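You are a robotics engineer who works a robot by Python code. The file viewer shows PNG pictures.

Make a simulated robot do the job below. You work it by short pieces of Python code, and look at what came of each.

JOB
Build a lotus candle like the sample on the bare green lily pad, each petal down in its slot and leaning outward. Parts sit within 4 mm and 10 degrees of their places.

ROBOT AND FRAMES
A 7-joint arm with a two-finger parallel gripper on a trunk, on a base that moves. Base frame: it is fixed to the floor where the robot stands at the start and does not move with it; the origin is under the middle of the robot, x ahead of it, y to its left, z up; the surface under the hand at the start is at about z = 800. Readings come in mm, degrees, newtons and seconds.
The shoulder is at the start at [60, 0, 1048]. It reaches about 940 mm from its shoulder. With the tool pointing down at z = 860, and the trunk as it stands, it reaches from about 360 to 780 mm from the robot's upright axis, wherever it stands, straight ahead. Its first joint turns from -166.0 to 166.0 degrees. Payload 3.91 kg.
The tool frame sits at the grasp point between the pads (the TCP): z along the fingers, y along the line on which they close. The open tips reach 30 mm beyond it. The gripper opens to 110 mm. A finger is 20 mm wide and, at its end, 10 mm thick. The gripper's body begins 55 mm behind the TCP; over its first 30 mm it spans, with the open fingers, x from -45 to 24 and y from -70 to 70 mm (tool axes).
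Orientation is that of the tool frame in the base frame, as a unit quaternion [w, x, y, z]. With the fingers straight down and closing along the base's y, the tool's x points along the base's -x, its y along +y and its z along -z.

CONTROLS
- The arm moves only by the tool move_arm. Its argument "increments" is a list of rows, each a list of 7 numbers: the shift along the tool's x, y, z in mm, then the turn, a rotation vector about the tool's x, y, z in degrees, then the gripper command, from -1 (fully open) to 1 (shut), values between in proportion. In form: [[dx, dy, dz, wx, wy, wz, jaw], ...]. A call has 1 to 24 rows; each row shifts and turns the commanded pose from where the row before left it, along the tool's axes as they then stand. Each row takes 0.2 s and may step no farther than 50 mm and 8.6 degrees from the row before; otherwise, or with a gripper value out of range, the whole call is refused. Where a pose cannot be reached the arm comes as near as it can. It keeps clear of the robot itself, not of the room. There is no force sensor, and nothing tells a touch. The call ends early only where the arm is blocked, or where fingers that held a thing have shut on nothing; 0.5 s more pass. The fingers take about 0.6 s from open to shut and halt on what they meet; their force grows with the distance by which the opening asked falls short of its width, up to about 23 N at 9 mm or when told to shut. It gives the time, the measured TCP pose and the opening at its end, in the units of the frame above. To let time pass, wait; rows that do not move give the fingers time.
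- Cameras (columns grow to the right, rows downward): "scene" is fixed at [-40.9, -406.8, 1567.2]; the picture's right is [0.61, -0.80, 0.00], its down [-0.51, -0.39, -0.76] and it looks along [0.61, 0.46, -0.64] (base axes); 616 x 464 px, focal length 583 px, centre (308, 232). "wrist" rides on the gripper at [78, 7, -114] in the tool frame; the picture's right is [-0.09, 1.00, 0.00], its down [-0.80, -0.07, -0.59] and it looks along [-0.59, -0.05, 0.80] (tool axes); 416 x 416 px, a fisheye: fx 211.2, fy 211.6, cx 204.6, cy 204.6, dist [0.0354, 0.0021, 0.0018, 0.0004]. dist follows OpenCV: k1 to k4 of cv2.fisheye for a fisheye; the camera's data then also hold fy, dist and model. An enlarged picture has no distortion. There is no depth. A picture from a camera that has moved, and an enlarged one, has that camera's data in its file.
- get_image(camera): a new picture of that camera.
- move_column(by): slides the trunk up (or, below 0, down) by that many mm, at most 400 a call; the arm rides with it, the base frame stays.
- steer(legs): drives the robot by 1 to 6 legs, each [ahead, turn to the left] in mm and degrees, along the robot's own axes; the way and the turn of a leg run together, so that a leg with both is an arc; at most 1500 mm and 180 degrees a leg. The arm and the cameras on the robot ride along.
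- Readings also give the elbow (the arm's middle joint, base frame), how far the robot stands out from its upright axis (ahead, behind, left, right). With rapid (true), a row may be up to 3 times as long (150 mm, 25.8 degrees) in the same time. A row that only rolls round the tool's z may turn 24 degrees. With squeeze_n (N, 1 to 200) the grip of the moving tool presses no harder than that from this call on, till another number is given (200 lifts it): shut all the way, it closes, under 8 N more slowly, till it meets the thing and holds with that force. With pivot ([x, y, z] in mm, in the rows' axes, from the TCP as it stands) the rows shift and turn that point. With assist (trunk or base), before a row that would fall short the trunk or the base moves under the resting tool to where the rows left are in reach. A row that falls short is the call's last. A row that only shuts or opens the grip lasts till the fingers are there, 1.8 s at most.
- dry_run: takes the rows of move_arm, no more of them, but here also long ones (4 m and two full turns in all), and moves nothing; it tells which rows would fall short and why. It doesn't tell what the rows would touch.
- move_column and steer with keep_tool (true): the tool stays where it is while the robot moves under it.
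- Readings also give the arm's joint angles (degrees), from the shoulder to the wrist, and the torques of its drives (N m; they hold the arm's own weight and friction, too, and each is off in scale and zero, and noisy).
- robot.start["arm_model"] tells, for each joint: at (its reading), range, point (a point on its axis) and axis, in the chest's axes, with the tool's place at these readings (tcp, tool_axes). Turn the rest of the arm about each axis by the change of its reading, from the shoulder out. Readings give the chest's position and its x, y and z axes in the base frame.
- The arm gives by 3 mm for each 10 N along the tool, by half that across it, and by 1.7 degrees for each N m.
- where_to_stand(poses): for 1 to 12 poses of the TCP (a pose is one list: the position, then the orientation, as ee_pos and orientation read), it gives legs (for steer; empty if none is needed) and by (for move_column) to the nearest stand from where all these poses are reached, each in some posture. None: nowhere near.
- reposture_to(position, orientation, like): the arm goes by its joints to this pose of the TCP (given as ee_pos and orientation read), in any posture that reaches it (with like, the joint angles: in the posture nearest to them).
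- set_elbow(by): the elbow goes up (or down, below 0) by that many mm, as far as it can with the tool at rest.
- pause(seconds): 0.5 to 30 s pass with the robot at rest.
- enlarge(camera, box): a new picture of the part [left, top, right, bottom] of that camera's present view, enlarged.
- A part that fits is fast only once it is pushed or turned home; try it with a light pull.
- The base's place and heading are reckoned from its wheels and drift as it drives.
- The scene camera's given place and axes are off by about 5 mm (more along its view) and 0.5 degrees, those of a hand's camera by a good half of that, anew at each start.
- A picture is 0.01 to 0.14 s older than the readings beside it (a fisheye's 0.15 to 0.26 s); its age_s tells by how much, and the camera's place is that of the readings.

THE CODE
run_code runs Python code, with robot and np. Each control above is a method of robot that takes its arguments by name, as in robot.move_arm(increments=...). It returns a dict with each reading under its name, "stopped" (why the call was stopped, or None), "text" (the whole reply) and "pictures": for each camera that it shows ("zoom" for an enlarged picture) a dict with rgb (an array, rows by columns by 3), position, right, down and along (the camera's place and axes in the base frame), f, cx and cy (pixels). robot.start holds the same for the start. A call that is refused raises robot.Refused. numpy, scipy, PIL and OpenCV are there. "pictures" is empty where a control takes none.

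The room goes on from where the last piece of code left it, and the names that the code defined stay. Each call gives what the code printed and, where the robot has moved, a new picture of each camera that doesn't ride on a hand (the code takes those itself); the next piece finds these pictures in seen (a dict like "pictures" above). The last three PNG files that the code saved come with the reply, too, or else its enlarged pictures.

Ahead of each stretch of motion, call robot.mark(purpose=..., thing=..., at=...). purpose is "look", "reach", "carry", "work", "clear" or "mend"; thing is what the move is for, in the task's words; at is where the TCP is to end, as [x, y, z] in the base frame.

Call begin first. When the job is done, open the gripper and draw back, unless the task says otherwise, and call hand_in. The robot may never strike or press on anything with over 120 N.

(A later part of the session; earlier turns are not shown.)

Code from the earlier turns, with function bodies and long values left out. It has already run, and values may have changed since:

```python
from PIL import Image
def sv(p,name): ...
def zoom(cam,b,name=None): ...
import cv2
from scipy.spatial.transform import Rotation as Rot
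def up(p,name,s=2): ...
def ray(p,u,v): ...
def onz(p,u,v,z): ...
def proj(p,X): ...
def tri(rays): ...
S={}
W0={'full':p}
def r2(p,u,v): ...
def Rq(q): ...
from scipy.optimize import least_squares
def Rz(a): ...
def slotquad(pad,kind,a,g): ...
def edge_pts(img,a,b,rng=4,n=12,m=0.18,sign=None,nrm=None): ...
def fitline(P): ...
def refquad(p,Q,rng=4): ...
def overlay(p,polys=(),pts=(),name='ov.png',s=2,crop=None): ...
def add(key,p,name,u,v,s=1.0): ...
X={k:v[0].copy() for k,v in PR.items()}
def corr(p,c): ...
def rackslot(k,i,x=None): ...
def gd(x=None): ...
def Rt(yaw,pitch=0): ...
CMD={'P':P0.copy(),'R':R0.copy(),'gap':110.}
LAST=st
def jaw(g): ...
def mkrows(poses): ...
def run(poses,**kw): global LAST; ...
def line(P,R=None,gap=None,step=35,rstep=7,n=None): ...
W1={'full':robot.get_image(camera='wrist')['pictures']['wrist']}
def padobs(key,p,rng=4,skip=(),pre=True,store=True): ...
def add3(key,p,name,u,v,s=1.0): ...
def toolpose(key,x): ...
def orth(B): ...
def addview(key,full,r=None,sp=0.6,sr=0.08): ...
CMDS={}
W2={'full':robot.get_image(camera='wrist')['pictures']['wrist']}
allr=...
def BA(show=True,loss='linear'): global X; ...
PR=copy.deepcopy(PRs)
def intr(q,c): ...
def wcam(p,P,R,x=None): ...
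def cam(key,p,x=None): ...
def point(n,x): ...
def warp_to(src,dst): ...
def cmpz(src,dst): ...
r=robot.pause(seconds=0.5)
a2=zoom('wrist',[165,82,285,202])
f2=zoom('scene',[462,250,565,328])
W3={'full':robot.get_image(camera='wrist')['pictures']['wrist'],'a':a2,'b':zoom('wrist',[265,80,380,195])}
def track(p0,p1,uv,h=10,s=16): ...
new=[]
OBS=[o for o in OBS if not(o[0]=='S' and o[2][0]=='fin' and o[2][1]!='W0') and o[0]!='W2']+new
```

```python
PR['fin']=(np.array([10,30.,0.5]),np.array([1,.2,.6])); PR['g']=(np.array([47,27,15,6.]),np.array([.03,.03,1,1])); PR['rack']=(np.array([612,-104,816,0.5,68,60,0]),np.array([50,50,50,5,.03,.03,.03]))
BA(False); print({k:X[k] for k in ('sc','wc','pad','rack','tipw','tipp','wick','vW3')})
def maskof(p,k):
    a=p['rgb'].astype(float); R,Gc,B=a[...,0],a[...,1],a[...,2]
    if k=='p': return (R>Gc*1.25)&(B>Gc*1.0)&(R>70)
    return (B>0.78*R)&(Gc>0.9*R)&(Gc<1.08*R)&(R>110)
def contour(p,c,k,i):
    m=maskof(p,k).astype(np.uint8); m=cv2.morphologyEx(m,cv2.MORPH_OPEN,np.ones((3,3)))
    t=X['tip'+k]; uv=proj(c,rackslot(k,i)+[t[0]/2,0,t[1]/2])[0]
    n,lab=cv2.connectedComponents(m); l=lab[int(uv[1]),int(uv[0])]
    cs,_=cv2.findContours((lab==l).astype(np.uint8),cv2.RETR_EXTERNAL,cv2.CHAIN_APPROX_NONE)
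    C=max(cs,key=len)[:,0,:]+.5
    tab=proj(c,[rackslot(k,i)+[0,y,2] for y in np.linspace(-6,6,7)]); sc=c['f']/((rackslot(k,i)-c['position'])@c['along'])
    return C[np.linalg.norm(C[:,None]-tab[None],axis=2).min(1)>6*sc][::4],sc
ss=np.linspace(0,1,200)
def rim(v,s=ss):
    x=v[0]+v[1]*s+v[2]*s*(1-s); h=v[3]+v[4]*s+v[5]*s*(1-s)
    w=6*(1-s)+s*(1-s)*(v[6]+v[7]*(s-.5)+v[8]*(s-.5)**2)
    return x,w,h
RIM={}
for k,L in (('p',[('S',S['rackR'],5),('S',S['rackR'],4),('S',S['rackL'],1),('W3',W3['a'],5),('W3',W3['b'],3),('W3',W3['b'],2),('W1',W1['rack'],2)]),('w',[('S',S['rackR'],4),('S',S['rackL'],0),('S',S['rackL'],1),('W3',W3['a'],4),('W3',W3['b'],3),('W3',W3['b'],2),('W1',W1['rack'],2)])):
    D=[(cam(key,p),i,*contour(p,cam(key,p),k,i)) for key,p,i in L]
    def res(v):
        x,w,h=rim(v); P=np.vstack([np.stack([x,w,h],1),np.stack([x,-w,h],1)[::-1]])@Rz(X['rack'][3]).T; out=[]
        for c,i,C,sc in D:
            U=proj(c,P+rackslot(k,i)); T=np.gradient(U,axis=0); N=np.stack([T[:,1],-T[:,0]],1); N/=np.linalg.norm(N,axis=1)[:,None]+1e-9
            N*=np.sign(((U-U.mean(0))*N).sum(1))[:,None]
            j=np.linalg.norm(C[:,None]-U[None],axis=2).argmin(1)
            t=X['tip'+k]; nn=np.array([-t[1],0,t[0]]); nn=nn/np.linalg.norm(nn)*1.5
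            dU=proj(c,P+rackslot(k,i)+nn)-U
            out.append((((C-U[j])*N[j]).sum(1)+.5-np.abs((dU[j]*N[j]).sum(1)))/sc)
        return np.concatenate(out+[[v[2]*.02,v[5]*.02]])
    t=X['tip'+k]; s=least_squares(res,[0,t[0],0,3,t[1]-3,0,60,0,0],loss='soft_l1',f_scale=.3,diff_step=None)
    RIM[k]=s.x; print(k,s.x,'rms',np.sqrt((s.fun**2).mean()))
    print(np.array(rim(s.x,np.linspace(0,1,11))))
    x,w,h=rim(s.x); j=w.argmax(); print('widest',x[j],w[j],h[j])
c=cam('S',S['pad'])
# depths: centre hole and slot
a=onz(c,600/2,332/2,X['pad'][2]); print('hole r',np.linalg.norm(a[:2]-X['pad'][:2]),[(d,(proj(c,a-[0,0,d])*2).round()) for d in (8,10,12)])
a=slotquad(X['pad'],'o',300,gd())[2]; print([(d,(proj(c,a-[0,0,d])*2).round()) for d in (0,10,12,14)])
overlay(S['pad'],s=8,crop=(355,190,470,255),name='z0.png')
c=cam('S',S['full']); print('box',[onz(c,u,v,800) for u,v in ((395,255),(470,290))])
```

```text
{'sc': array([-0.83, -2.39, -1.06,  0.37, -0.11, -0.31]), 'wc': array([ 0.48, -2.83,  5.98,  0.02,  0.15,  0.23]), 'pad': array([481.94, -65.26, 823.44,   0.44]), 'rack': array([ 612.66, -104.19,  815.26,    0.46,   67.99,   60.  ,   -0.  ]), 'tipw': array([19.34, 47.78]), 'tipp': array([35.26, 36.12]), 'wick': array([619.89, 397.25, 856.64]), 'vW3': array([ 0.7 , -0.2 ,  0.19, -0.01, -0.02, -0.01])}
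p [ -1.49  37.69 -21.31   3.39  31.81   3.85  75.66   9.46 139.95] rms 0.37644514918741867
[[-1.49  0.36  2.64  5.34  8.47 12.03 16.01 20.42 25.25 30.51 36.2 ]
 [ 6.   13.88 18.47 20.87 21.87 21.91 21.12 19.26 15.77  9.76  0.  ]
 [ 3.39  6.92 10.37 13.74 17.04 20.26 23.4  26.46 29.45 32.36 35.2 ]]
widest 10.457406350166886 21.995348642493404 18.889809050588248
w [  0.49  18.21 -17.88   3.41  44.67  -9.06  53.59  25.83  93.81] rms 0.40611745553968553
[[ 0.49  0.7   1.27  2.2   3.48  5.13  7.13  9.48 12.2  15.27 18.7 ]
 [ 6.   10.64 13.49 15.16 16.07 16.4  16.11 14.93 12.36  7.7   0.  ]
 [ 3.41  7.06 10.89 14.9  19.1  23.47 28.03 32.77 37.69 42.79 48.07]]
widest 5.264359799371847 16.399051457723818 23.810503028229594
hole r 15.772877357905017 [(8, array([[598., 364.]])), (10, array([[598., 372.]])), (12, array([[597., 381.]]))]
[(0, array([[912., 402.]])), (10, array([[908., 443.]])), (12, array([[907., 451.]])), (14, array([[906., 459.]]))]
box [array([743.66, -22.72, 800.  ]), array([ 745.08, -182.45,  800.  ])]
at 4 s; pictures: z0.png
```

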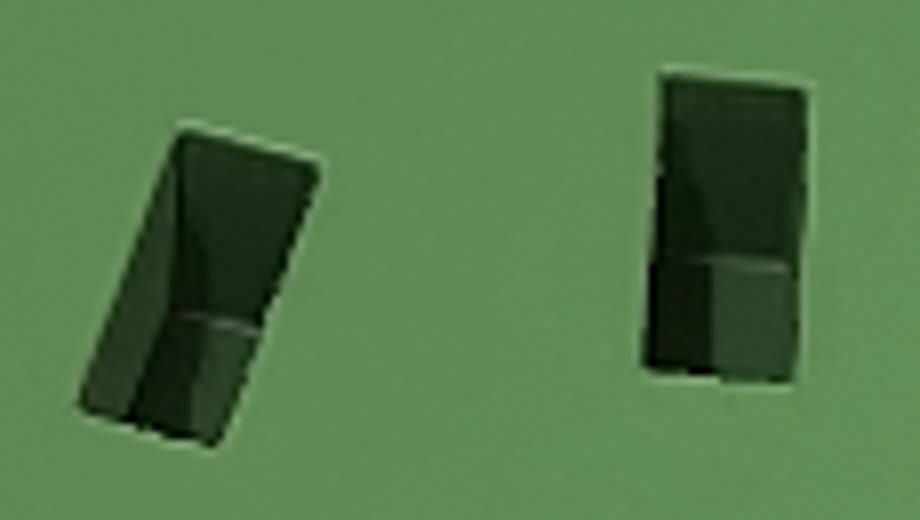

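```python
from scipy.interpolate import BSpline
CMD['yaw']=0.; CMD['pitch']=0.
def path(ctrl,gap=None,vmax=42,wmax=15,acc=9,v0=4,v1=2.0,gapat=0.0):
    """ctrl: control points [x,y,z,yaw,pitch] after the present one; smooth spline with eased speed"""
    C=np.array([[*CMD['P'],CMD['yaw'],CMD['pitch']]]+[list(c) for c in ctrl],float)
    k=min(2,len(C)-1); kn=np.r_[[0]*k,np.linspace(0,1,len(C)-k+1),[1]*k]
    D=BSpline(kn,C,k)(np.linspace(0,1,2000)); d=np.diff(D,axis=0)
    ds=np.maximum(np.linalg.norm(d[:,:3],axis=1),np.linalg.norm(d[:,3:],axis=1)*vmax/wmax)+1e-9
    s=np.r_[0,np.cumsum(ds)]; sm=(s[1:]+s[:-1])/2
    v=np.minimum(vmax,np.minimum(np.sqrt(v0**2+2*acc*sm),np.minimum(np.sqrt(v1**2+2*acc*(s[-1]-sm)),v1+0.9*(s[-1]-sm))))
    t=np.r_[0,np.cumsum(ds/v)]; n=int(np.ceil(t[-1]))
    Q=np.stack([np.interp(np.arange(1,n+1)/n*t[-1],t,D[:,j]) for j in range(5)],1)
    g0=CMD['gap']; gap=g0 if gap is None else gap
    return [(q[:3],Rt(q[3],q[4]),gap if (i+1)/n>gapat else g0) for i,q in enumerate(Q)],C[-1]
def go(ctrl,hold=0,kw={},**a):
    poses,e=path(ctrl,**a); poses+=poses[-1:]*hold
    rows=np.array(mkrows(poses)); kw=dict(kw)
    if np.linalg.norm(rows[:,3:6],axis=1).max()>8.55: kw['rapid']=True
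    print(len(poses),'rows',kw)
    r=run(poses,**kw); CMD['yaw'],CMD['pitch']=e[3],e[4]; return r
RY=X['rack'][3]
g=rackslot('p',5)+Rz(RY)@np.array([13,0,38.]); print(g)
robot.mark(purpose='reach',thing='pink petal',at=g.tolist())
r=go([[*(g+[0,0,45]),RY,0],[*g,RY,0]],gap=56,hold=1)
W4={'full':robot.get_image(camera='wrist')['pictures']['wrist']}; addview('W4',W4['full'],sp=.7)
W4['a']=zoom('wrist',[150,115,260,225]); S['f4']=zoom('scene',[452,280,555,358])
overlay(W4['a'],pts=proj(cam('W4',W4['a']),[point(n,X) for n in allr]),name='z0.png',s=3)
overlay(S['f4'],pts=proj(cam('S',S['f4']),[point(('fin','W4',a,b),X) for a in (1,-1) for b in (1,-1)]),name='z1.png')
```

```text
[ 687.02 -273.58  853.26]
8 rows {}
pos [687.4, -274.3, 852.5] err [ 0.38 -0.72 -0.76] rot err [0.11 0.23 0.  ] gap 56.1 j [22.5, 63.4, -2.6, 53.7, 2.6, 63.1, -25.3] chest [-0.1, -0.8, 1048.8]
W4 ee [687.4, -274.3, 852.5] fromcam [ 688.3  -273.59  852.54] cmd [ 687.02 -273.58  853.26]
at 6 s; pictures: scene, z0.png, z1.png
```

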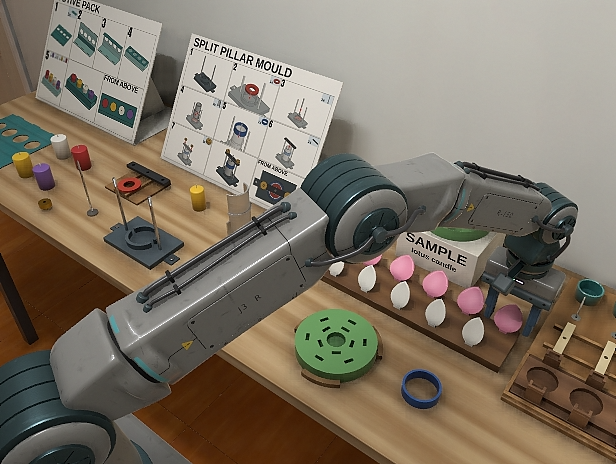

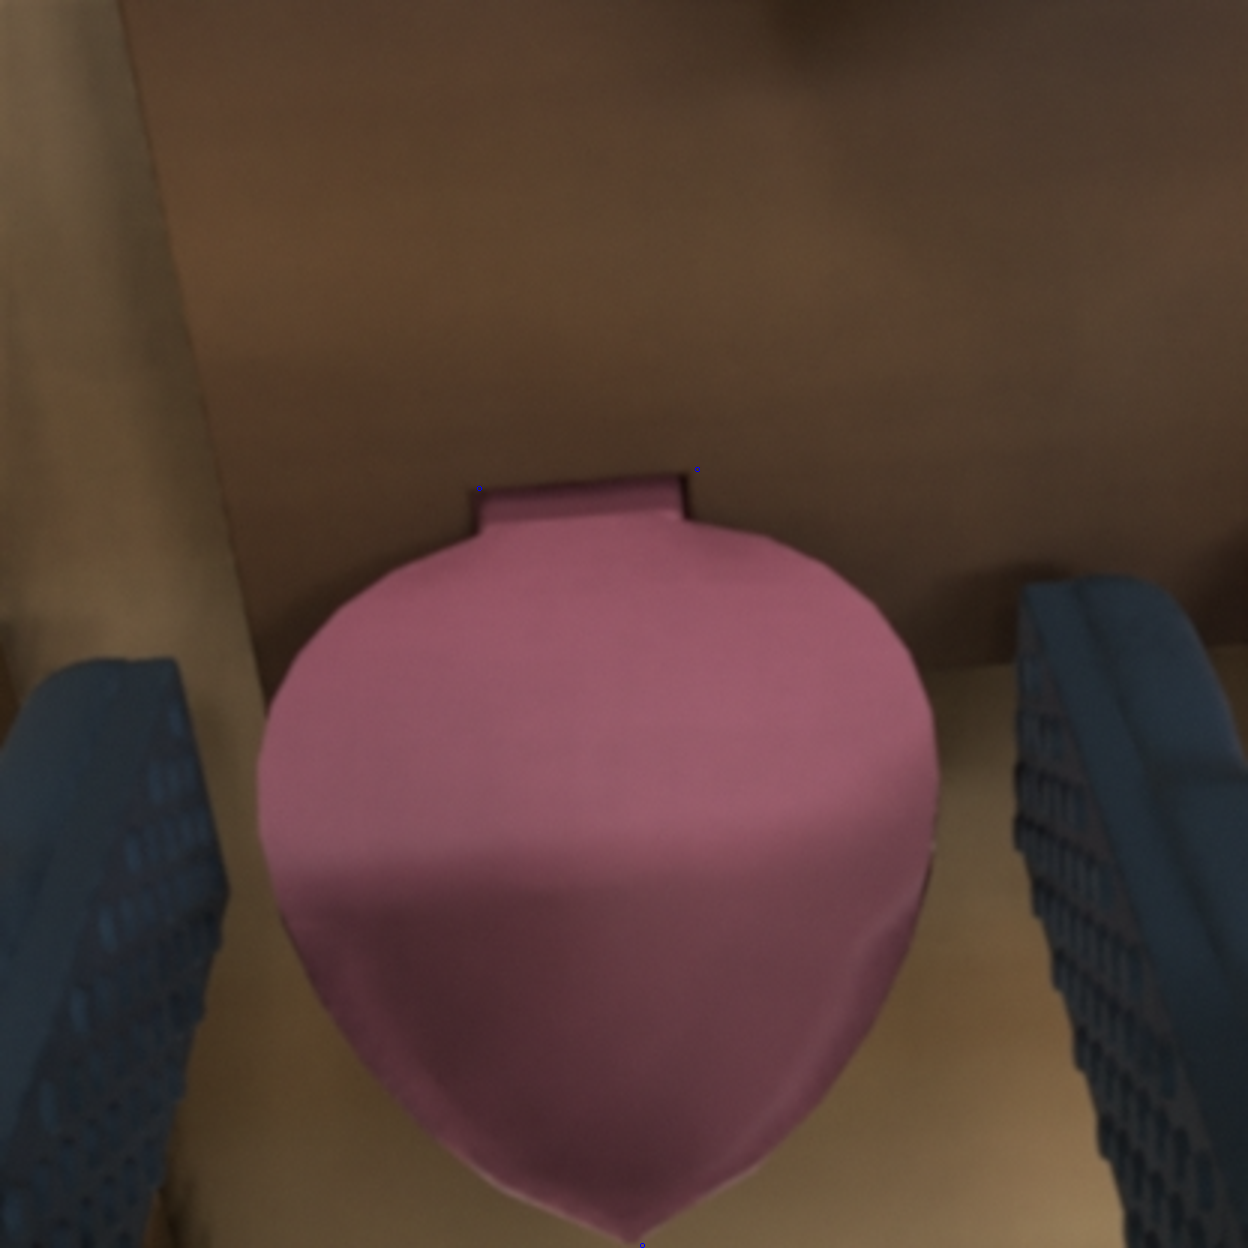

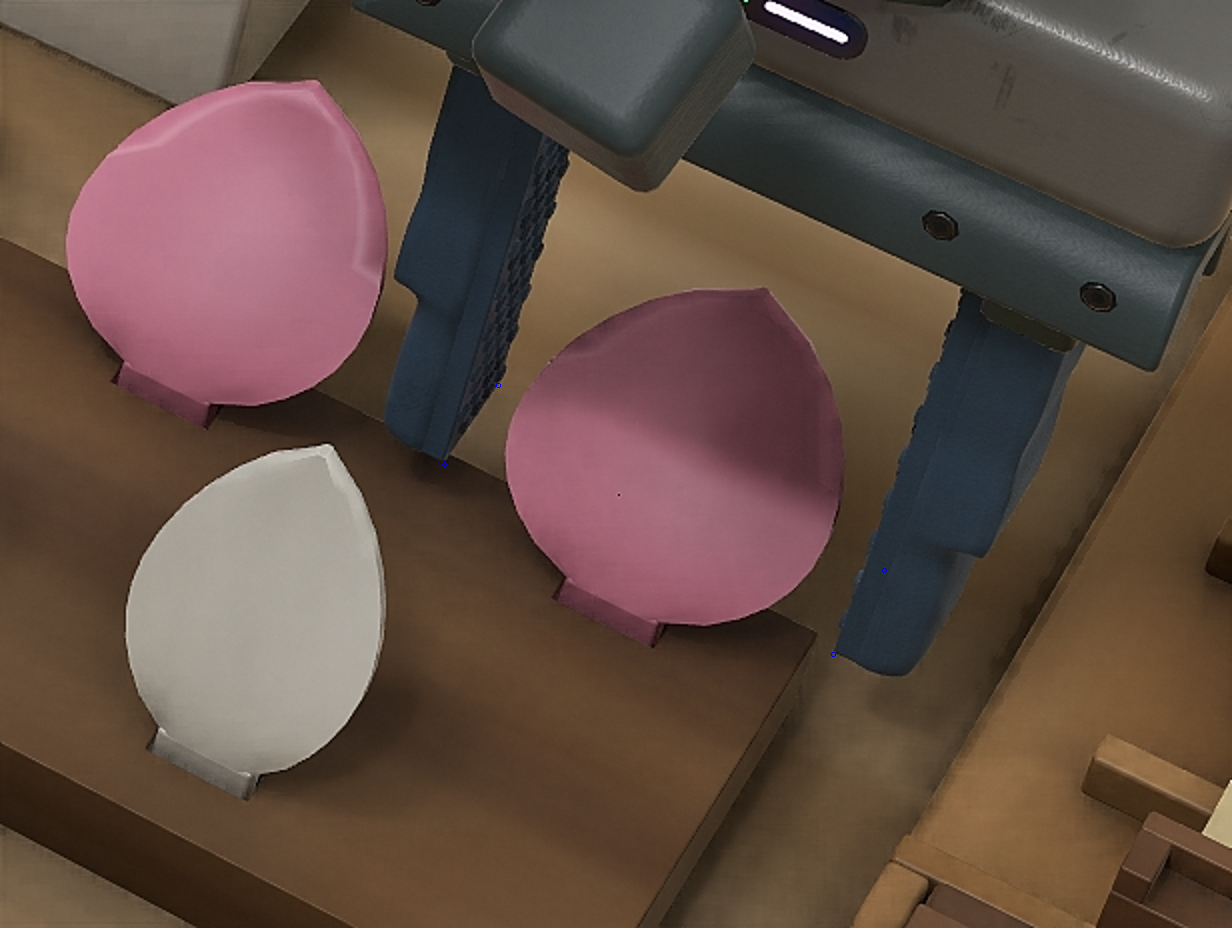

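```python
for n,u,v in [(('rack','p',5,-1),471,490),(('rack','p',5,1),690,471),(('tip','p',5),631,1244),(('fin','W4',1,1),1021,585),(('fin','W4',1,-1),176,658),(('fin','W4',-1,-1),231,893)]: add3('W4',W4['a'],n,u,v,6.0 if n[0]=='tip' else 1.0)
for n,u,v in [(('fin','W4',1,1),446,462),(('fin','W4',1,-1),835,652)]: add('S',S['f4'],n,u,v)
r=run([(CMD['P'],CMD['R'],0)],squeeze_n=12); print(r['clock'])
p=zoom('wrist',[150,115,260,225]); up(p,'z0.png',3); W4['g']=p
up(zoom('scene',[452,280,555,358]),'z1.png')
```

```text
pos [687.3, -274.1, 852.5] err [ 0.28 -0.52 -0.76] rot err [0.11 0.   0.  ] gap 43.9 j [22.6, 63.3, -2.5, 54.0, 2.7, 62.9, -25.4] chest [-0.0, -0.7, 1048.8]
7.0
at 7 s; pictures: scene, z0.png, z1.png
```

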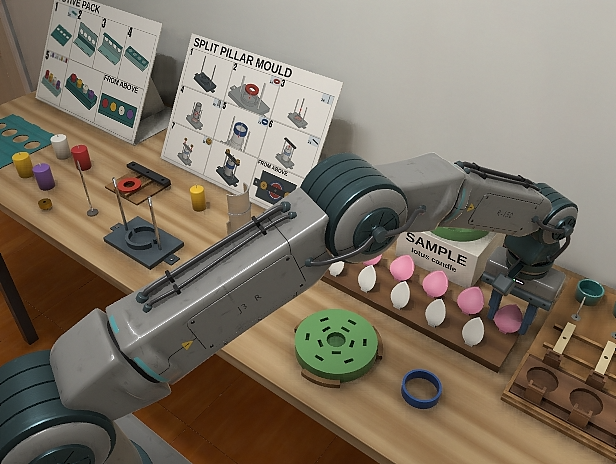

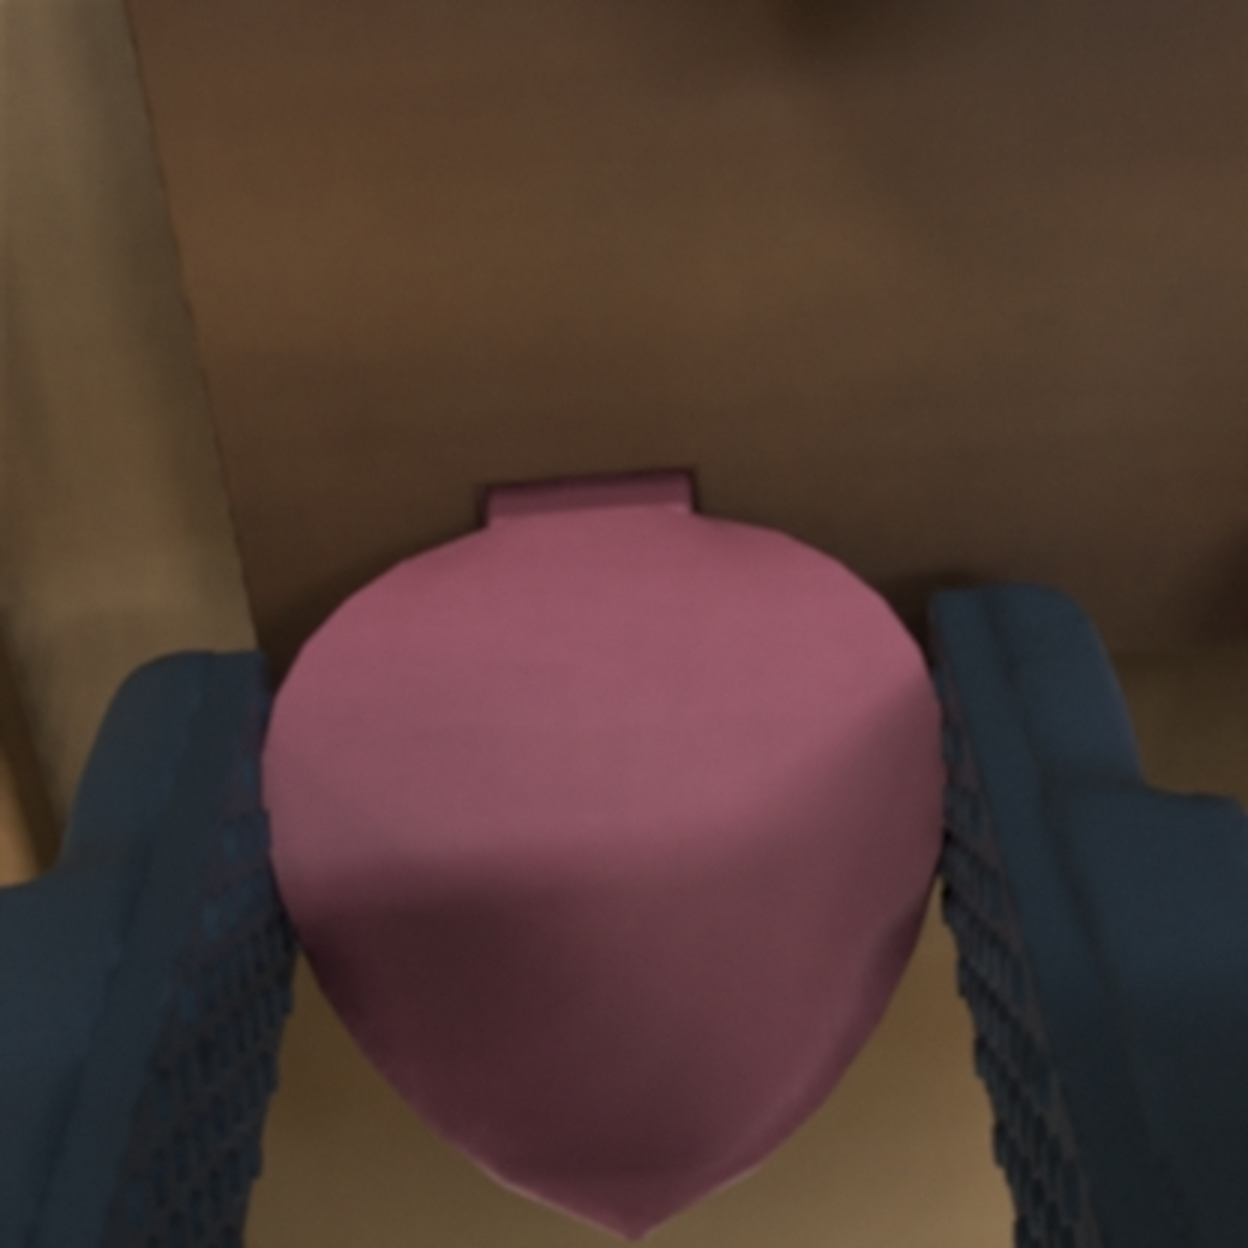

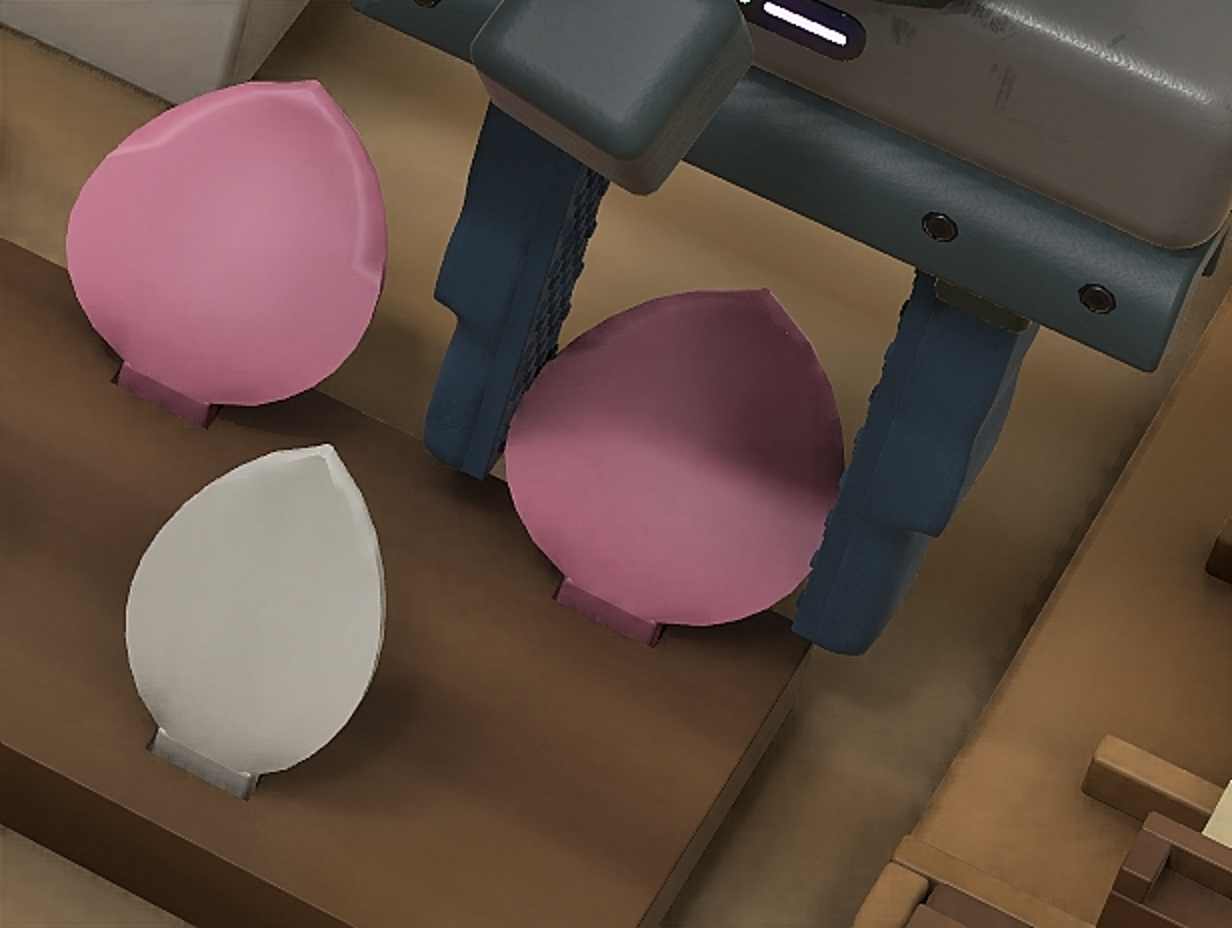

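```python
def slotpos(k,a): return X['pad'][:3]+Rz(X['pad'][3]+a)@np.array([gd()['r'+k],0,0])
def carry(k,a,off,hov=16,zc=938,**kw):
    yaw=X['pad'][3]+a; e=slotpos(k,a)+Rz(yaw)@np.array(off,float); P=CMD['P']; y0=CMD['yaw']; pt=CMD['pitch']
    robot.mark(purpose='carry',thing=('pink' if k=='o' else 'white')+' petal',at=e.tolist())
    return go([[*(P+[0,0,30]),y0,pt],[P[0],P[1],zc,y0,pt],[(P[0]+e[0])/2,(P[1]+e[1])/2,zc+5,(y0+yaw)/2,pt],[e[0],e[1],zc,yaw,pt],[e[0],e[1],e[2]+hov,yaw,pt]],hold=2,v0=2,**kw)
r=carry('o',0,[13,0,38])
W5={'full':robot.get_image(camera='wrist')['pictures']['wrist']}; addview('W5',W5['full'],sp=.7)
W5['a']=zoom('wrist',[150,115,260,225]); W5['pad']=zoom('wrist',[125,40,275,190])
def szoom(Pw,w=103):
    u,v=proj(cam('S',S['full']),Pw)[0]; h=w*464/616
    return zoom('scene',[int(u-w/2),int(v-h/2),int(u-w/2)+w,int(v-h/2)+int(round(h))])
S['h5']=szoom(slotpos('o',0)+[0,0,15])
up(W5['a'],'z0.png',3); up(S['h5'],'z1.png'); overlay(W5['pad'],padobs('W5',W5['pad'],skip=[('o',0)]),name='z2.png')
```

```text
16 rows {}
pos [540.2, -66.2, 877.8] err [-1.75 -1.4   0.36] rot err [-0.    0.11  0.02] gap 43.9 j [6.4, 34.5, -1.8, 108.6, 1.8, 37.1, -9.8] chest [-0.1, -0.6, 1048.8]
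W5 ee [540.2, -66.2, 877.8] fromcam [541.56 -65.86 876.46] cmd [541.95 -64.8  877.44]
W5 shift [-3 -3] n 9
at 10 s; pictures: scene, z0.png, z1.png, z2.png
```

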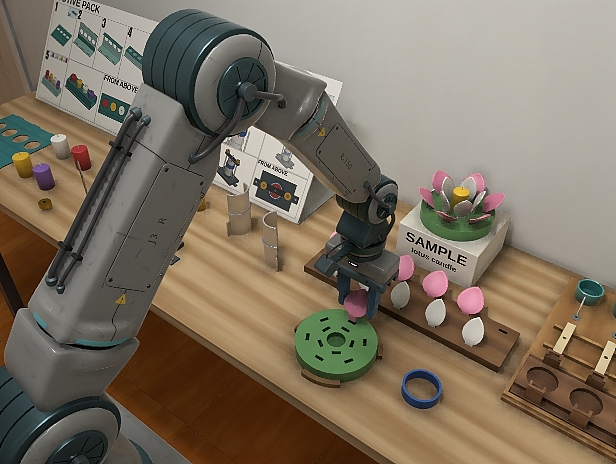

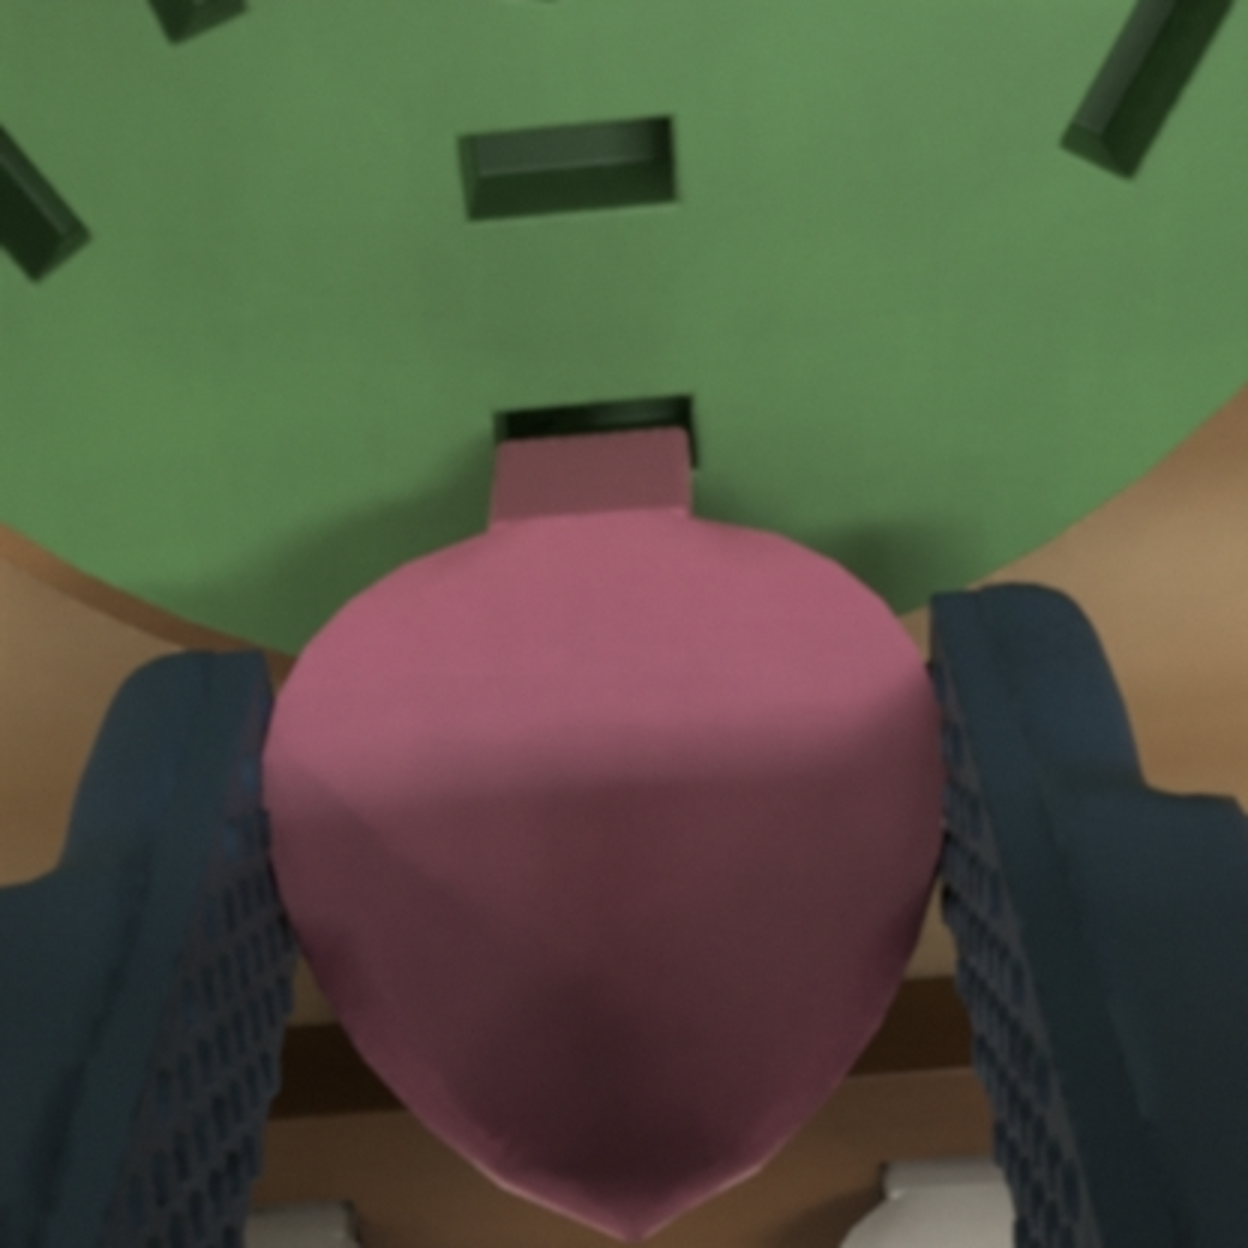

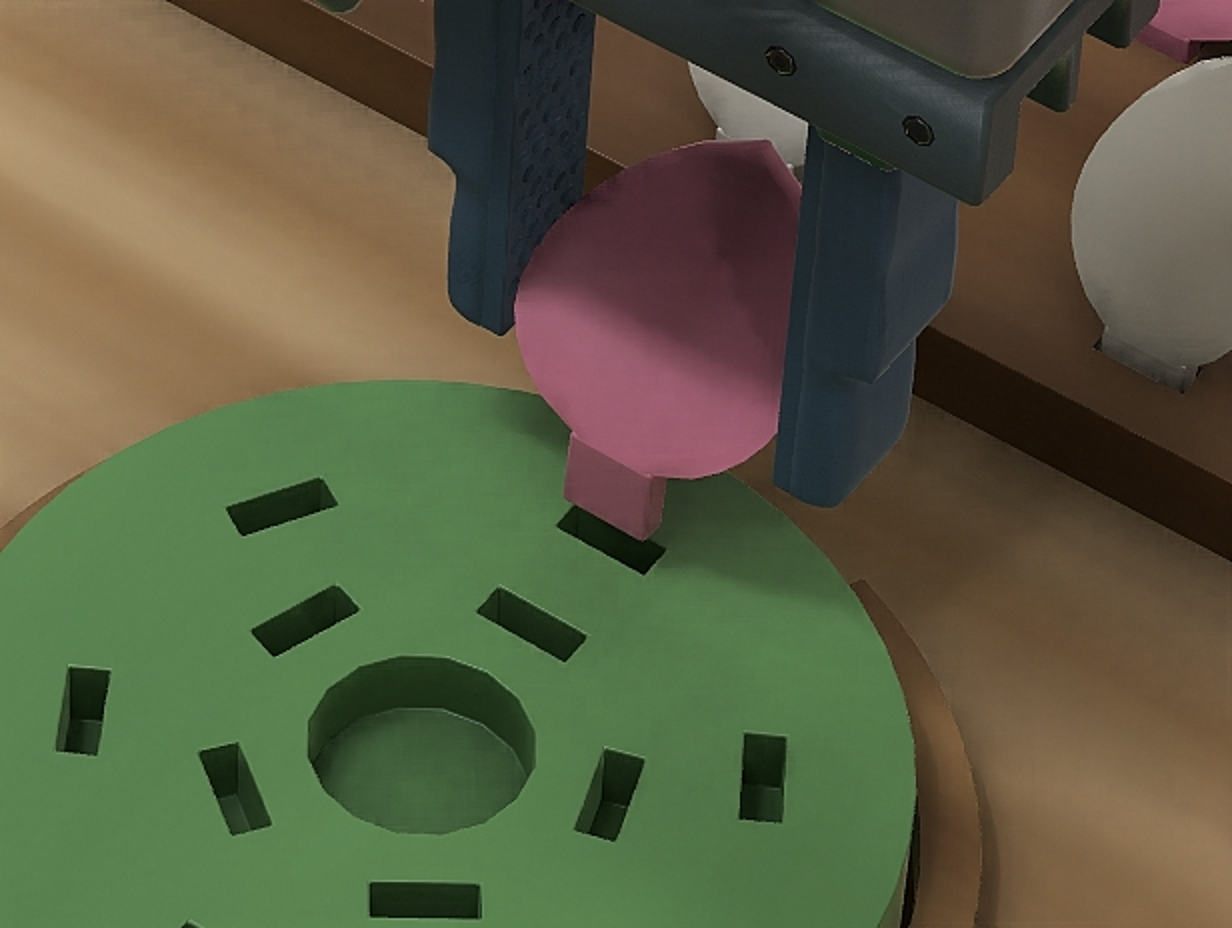

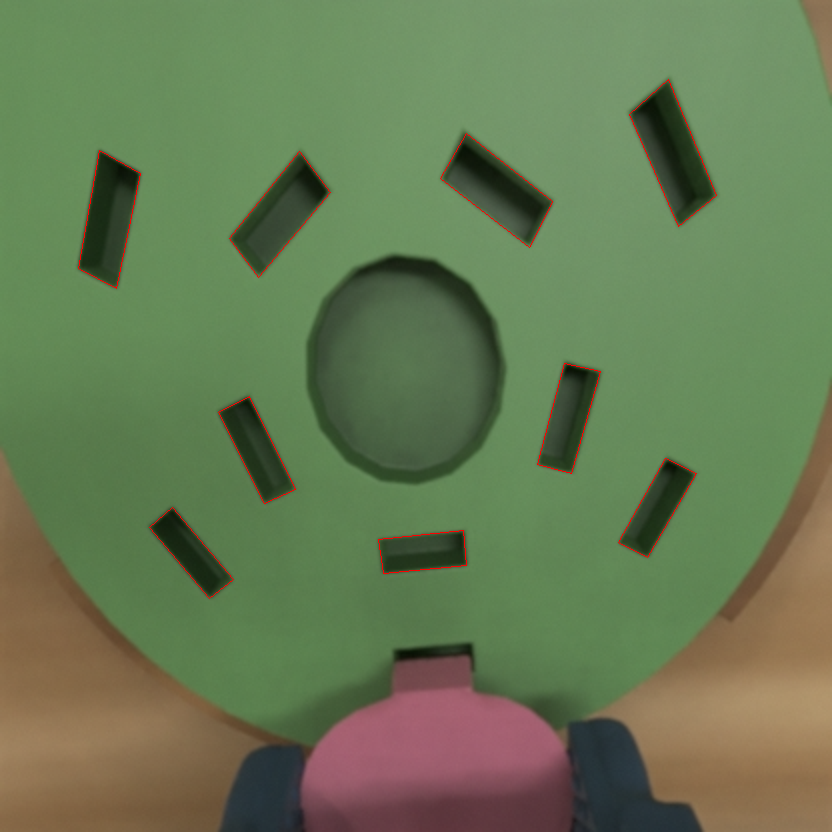

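```python
padobs('W5',W5['a'],skip=[('o',0)]); padobs('S',S['h5'],skip=[('o',0)])
for n,u,v in [(('fin','W5',1,1),501,336),(('fin','W5',1,-1),773,486)]: add('S',S['h5'],n,u,v)
BA()
cw=cam('W5',W5['a']); cs=cam('S',S['h5'])
def toslot(P,k,a): return (np.array(P)-slotpos(k,a))@Rz(X['pad'][3]+a)
for a,b in (((497,442),(644,542)),((686,426),(564,499)),((490,523),(650,478)),((692,507),(571,434))):
    P,e=tri([ray(cw,a[0]/3,a[1]/3),r2(cs,*b)]); print(toslot(P,'o',0),e)
z=tri([ray(cw,497/3,442/3),r2(cs,644,542)])[0][2]; print(toslot(onz(cs,661/2,523/2,z),'o',0))
overlay(S['h5'],s=10,crop=(265,205,345,295),name='z0.png')
overlay(W5['a'],s=10,crop=(150,120,245,185),name='z1.png')
```

```text
W5 shift [-5 -4] n 1
S shift [0 0] n 8
S slot 44 rms 0.22 []
W0 slot 44 rms 0.30 []
S rack 13 rms 0.56 []
S rack 8 rms 0.59 []
S rack 10 rms 0.41 []
S fin 3 rms 0.57 []
S fin 1 rms 0.35 []
W0 fin 2 rms 0.60 []
W0 fin 2 rms 0.38 []
W0 free 1 rms 0.19 []
W0 tip 7 rms 0.66 []
W1 slot 44 rms 0.23 []
W1 rack 16 rms 0.45 []
W3 rack 9 rms 0.41 []
W3 rack 12 rms 0.59 []
S fin 2 rms 0.36 []
W4 rack 6 rms 0.79 []
S fin 2 rms 0.98 []
W5 slot 36 rms 0.30 [(('slot', 'i', 144, 2), [-1.3, -0.3])]
W5 slot 4 rms 0.38 []
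S slot 34 rms 0.30 []
chi2 227.48087313907382
sc [-0.83 -2.08 -1.14  0.36 -0.11 -0.32] +- [1.25 0.91 0.68 0.05 0.07 0.05]
wc [ 0.66 -2.95  5.77 -0.    0.1   0.22] +- [0.25 0.27 0.36 0.08 0.08 0.06]
pad [481.57 -65.59 823.4    0.45] +- [0.43 0.38 0.49 0.08]
g [47.01 26.99 15.05  5.9 ] +- [0.02 0.02 0.02 0.02]
rack [ 612.35 -104.51  815.18    0.47   67.99   60.     -0.01] +- [0.43 0.37 0.51 0.08 0.03 0.03 0.03]
tipw [19.28 47.8 ] +- [0.87 1.13]
tipp [35.19 36.14] +- [1.32 1.39]
fin [ 9.57 29.99  0.82] +- [0.07 0.2  0.08]
wick [616.93 393.75 859.24] +- [15.76 19.05 17.22]
vW1 [-1.84  2.3   0.21 -0.11  0.19 -0.1 ] +- [0.49 0.67 0.42 0.2  0.12 0.06]
vW0 [-0.74 -0.26 -0.51  0.04  0.04 -0.02] +- [0.46 0.44 0.44 0.06 0.07 0.05]
si [ 0. -0. -0.] +- [0.01 0.01 0.01]
wi [ 0. -0. -0.] +- [0.01 0.01 0.01]
fo [-0.06 -0.   -0.07  0.07] +- [0.16 0.11 0.23 0.13]
vW3 [ 0.49 -0.44  0.05 -0.01 -0.02  0.01] +- [0.43 0.39 0.43 0.07 0.08 0.06]
vW4 [-0.17  0.03  0.09  0.01  0.   -0.01] +- [0.45 0.4  0.5  0.08 0.08 0.08]
vW5 [ 0.56  0.47  0.32 -0.03 -0.03 -0.02] +- [0.38 0.37 0.4  0.07 0.08 0.05]
W0 true-cmd [ 0.13 -0.22 -0.54] [ 0.03  0.01 -0.02]
W1 true-cmd [-1.59 -0.22  0.66] [ 0.01  0.33 -0.1 ]
W3 true-cmd [-1.69  1.1   0.17] [-0.01  0.05 -0.09]
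W4 true-cmd [ 0.65 -0.34 -0.66] [0.15 0.18 0.  ]
W5 true-cmd [-0.5  -0.76  0.01] [0.07 0.07 0.02]
[-3.05 -7.    6.63] [0.15, 0.15]
[-2.72  6.78  5.98] [0.18, 0.18]
[-2.55 -6.96 19.55] [0.03, 0.03]
[-2.02  6.79 18.9 ] [0.17, 0.17]
[ 1.5  -7.02  6.63]
at 10 s; pictures: z0.png, z1.png
```

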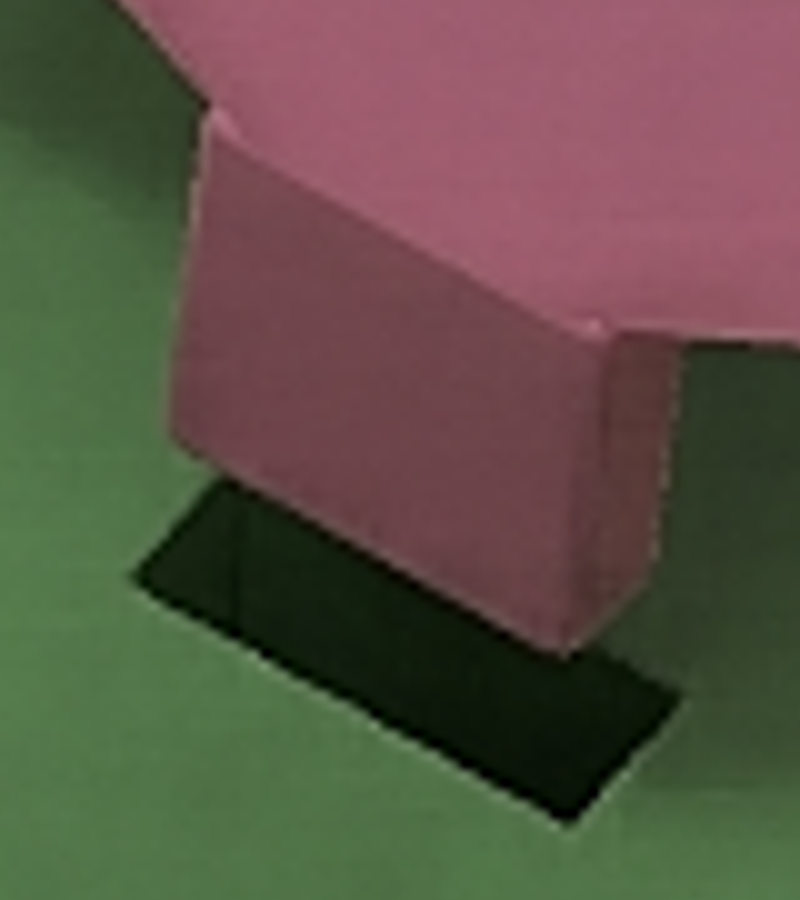

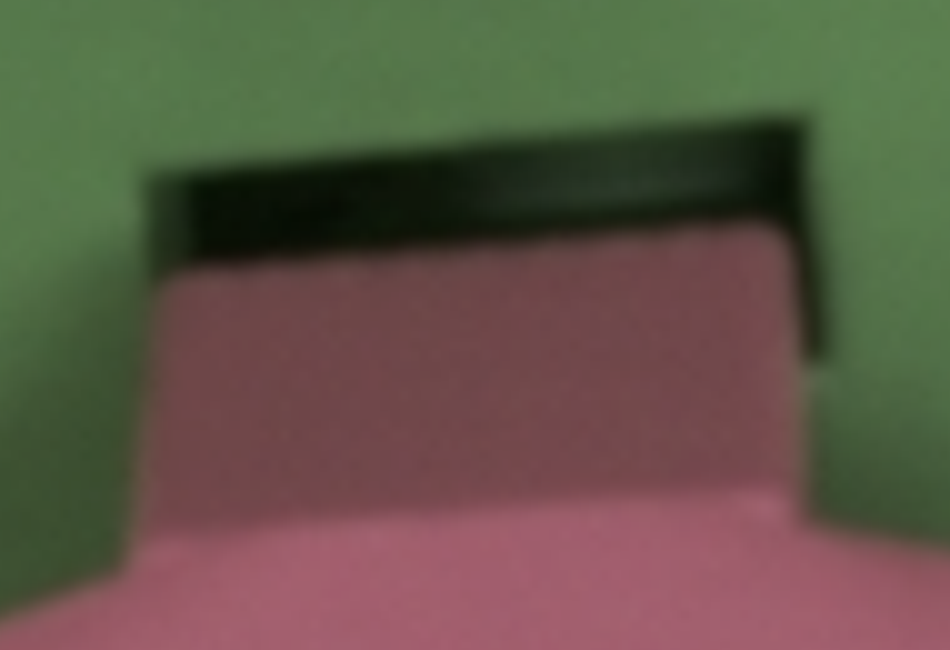

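```python
Pt,Rtl,_=toolpose('W5',X)
TABP=Rtl.T@(slotpos('o',0)+Rz(X['pad'][3])@np.array([-2.88,-0.1,6.3])-Pt); print('tab front-bottom in tool',TABP)
def rel(ds,gap=None,yaw=None):
    M=Rz(CMD['yaw']); g=CMD['gap'] if gap is None else gap
    return [(CMD['P']+M@np.array(d,float),CMD['R'],g) for d in ds]
r=run(rel([[.4,.1,-2],[.4,.1,-4],[.4,.1,-6],[.4,.1,-8],[.4,.1,-9],[.4,.1,-9]]))
def look(Pw):
    a=zoom('wrist',[150,115,260,225]); s=szoom(Pw)
    im=Image.new('RGB',(1232+832,928)); im.paste(overlay(s,name=None),(0,0)); im.paste(overlay(a,name=None),(1232,0)); im.resize((1548,696),Image.LANCZOS).save('z0.png'); return a,s
a,s=look(slotpos('o',0)+[0,0,10])
```

```text
tab front-bottom in tool [15.69  0.29 47.77]
STOPPED clock: 11.4
ee_pos: [542.8, -66.3, 868.9]
orientation: [-0.001, -0.004, 1.0, 0.0]
finger_gap: 33.2
joint angles: [6.4, 35.6, -1.8, 108.6, 1.8, 36.0, -9.8]
joint torques: [-0.27, -19.1, -0.12, -5.06, -0.09, 0.05, 0.01]
elbow: [312.0, -32.3, 1334.5]
joints allow a turn about the tool's z of: [230.0, -210.0]
trunk travel left (down, up): [-493.0, 117.0]
robot x, y, heading: [0.2, 0.9, -0.0]
stands out: [595.0, 250.0, 258.0, 258.0]
chest position: [-0.1, -0.6, 1048.8]
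chest axes: [[1.0, 0.0, -0.0001], [0.0, 1.0, -0.0001], [0.0001, 0.0001, 1.0]]
stopped in row 5: the held thing left the tool; the commanded pose is now the measured one
pos [542.8, -66.3, 868.9] err [ 0.45 -1.6   0.46] rot err [-0.    0.11  0.02] gap 33.2 j [6.4, 35.6, -1.8, 108.6, 1.8, 36.0, -9.8] chest [-0.1, -0.6, 1048.8]
at 12 s; pictures: scene, z0.png
```

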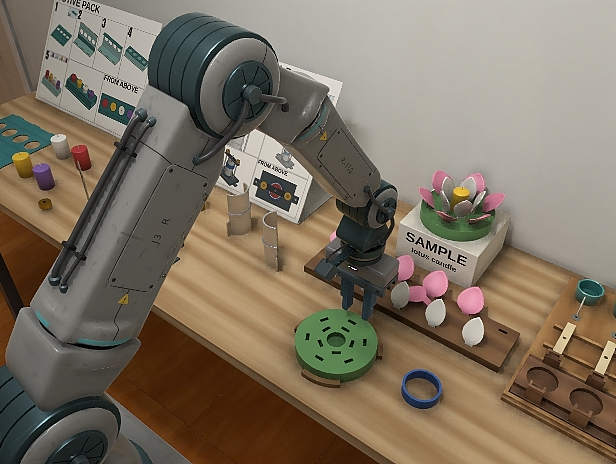

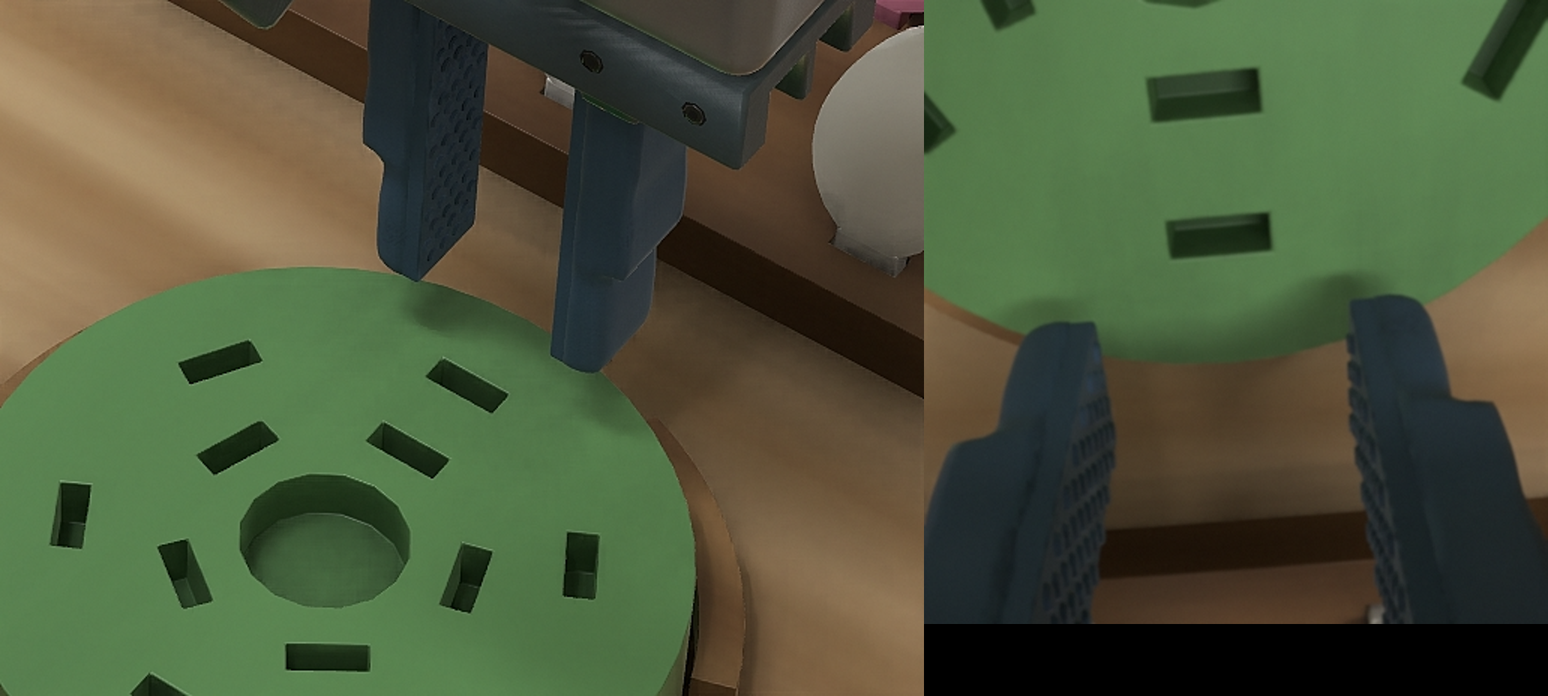

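```python
CMD['P']=np.array(LAST['ee_pos']); CMD['R']=Rq(LAST['orientation'])
S['lost']=zoom('scene',[370,250,473,328]); up(S['lost'],'z0.png')
W6={'full':robot.get_image(camera='wrist')['pictures']['wrist']}; addview('W6',W6['full'],sp=.7); up(W6['full'],'z1.png')
W6['pad']=zoom('wrist',[125,40,275,190])
def padfit(obs):
    def res(v):
        x=dict(X); x['pad']=np.array([v[0],v[1],X['pad'][2],v[2]])
        return np.concatenate([proj(cam(o[0],o[1]),point(o[2],x))[0]-o[3] for o in obs])
    s=least_squares(res,X['pad'][[0,1,3]]); return s.x,np.sqrt((s.fun**2).mean())
print(padfit(padobs('S',s,store=False)),X['pad'])
def toolfit(key,obs):
    def res(v):
        x=dict(X); x['v'+key]=v; cs={}
        for o in obs:
            if id(o[1]) not in cs: cs[id(o[1])]=cam(o[0],o[1],x)
        return np.concatenate([(proj(cs[id(o[1])],point(o[2],x))[0]-o[3])/o[4] for o in obs]+[v/PR['v'+key][1]])
    s=least_squares(res,np.zeros(6),loss='soft_l1',f_scale=2); X['v'+key]=s.x
    P,R,_=toolpose(key,X); print(key,'rms %.2f'%np.sqrt((s.fun**2).mean()),'v',s.x,'tool',P,'-cmd',P-CMD['P'],np.degrees(Rot.from_matrix(R@CMD['R'].T).as_rotvec())); return P,R
P,R=toolfit('W6',padobs('W6',W6['pad'],store=False)); print(toslot(P+R@TABP,'o',0), toolpose('W5',X)[0])
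W6['l']=zoom('wrist',[110,170,200,260]); up(W6['l'],'z2.png')
```

```text
W6 ee [542.8, -66.3, 868.9] fromcam [542.95 -64.4  868.55] cmd [542.8 -66.3 868.9]
S shift [0 0] n 9
(array([481.58, -65.59,   0.46]), np.float64(0.2521774177359176)) [481.57 -65.59 823.4    0.45]
W6 shift [-1  2] n 10
W6 rms 0.63 v [-0.53  0.33 -0.62 -0.04 -0.03 -0.04] tool [542.35 -65.02 868.11] -cmd [-0.45  1.28 -0.79] [ 0.01 -0.04  0.02]
[-1.98  0.38 -3.04] [541.44 -65.56 877.45]
at 12 s; pictures: z0.png, z1.png, z2.png
```

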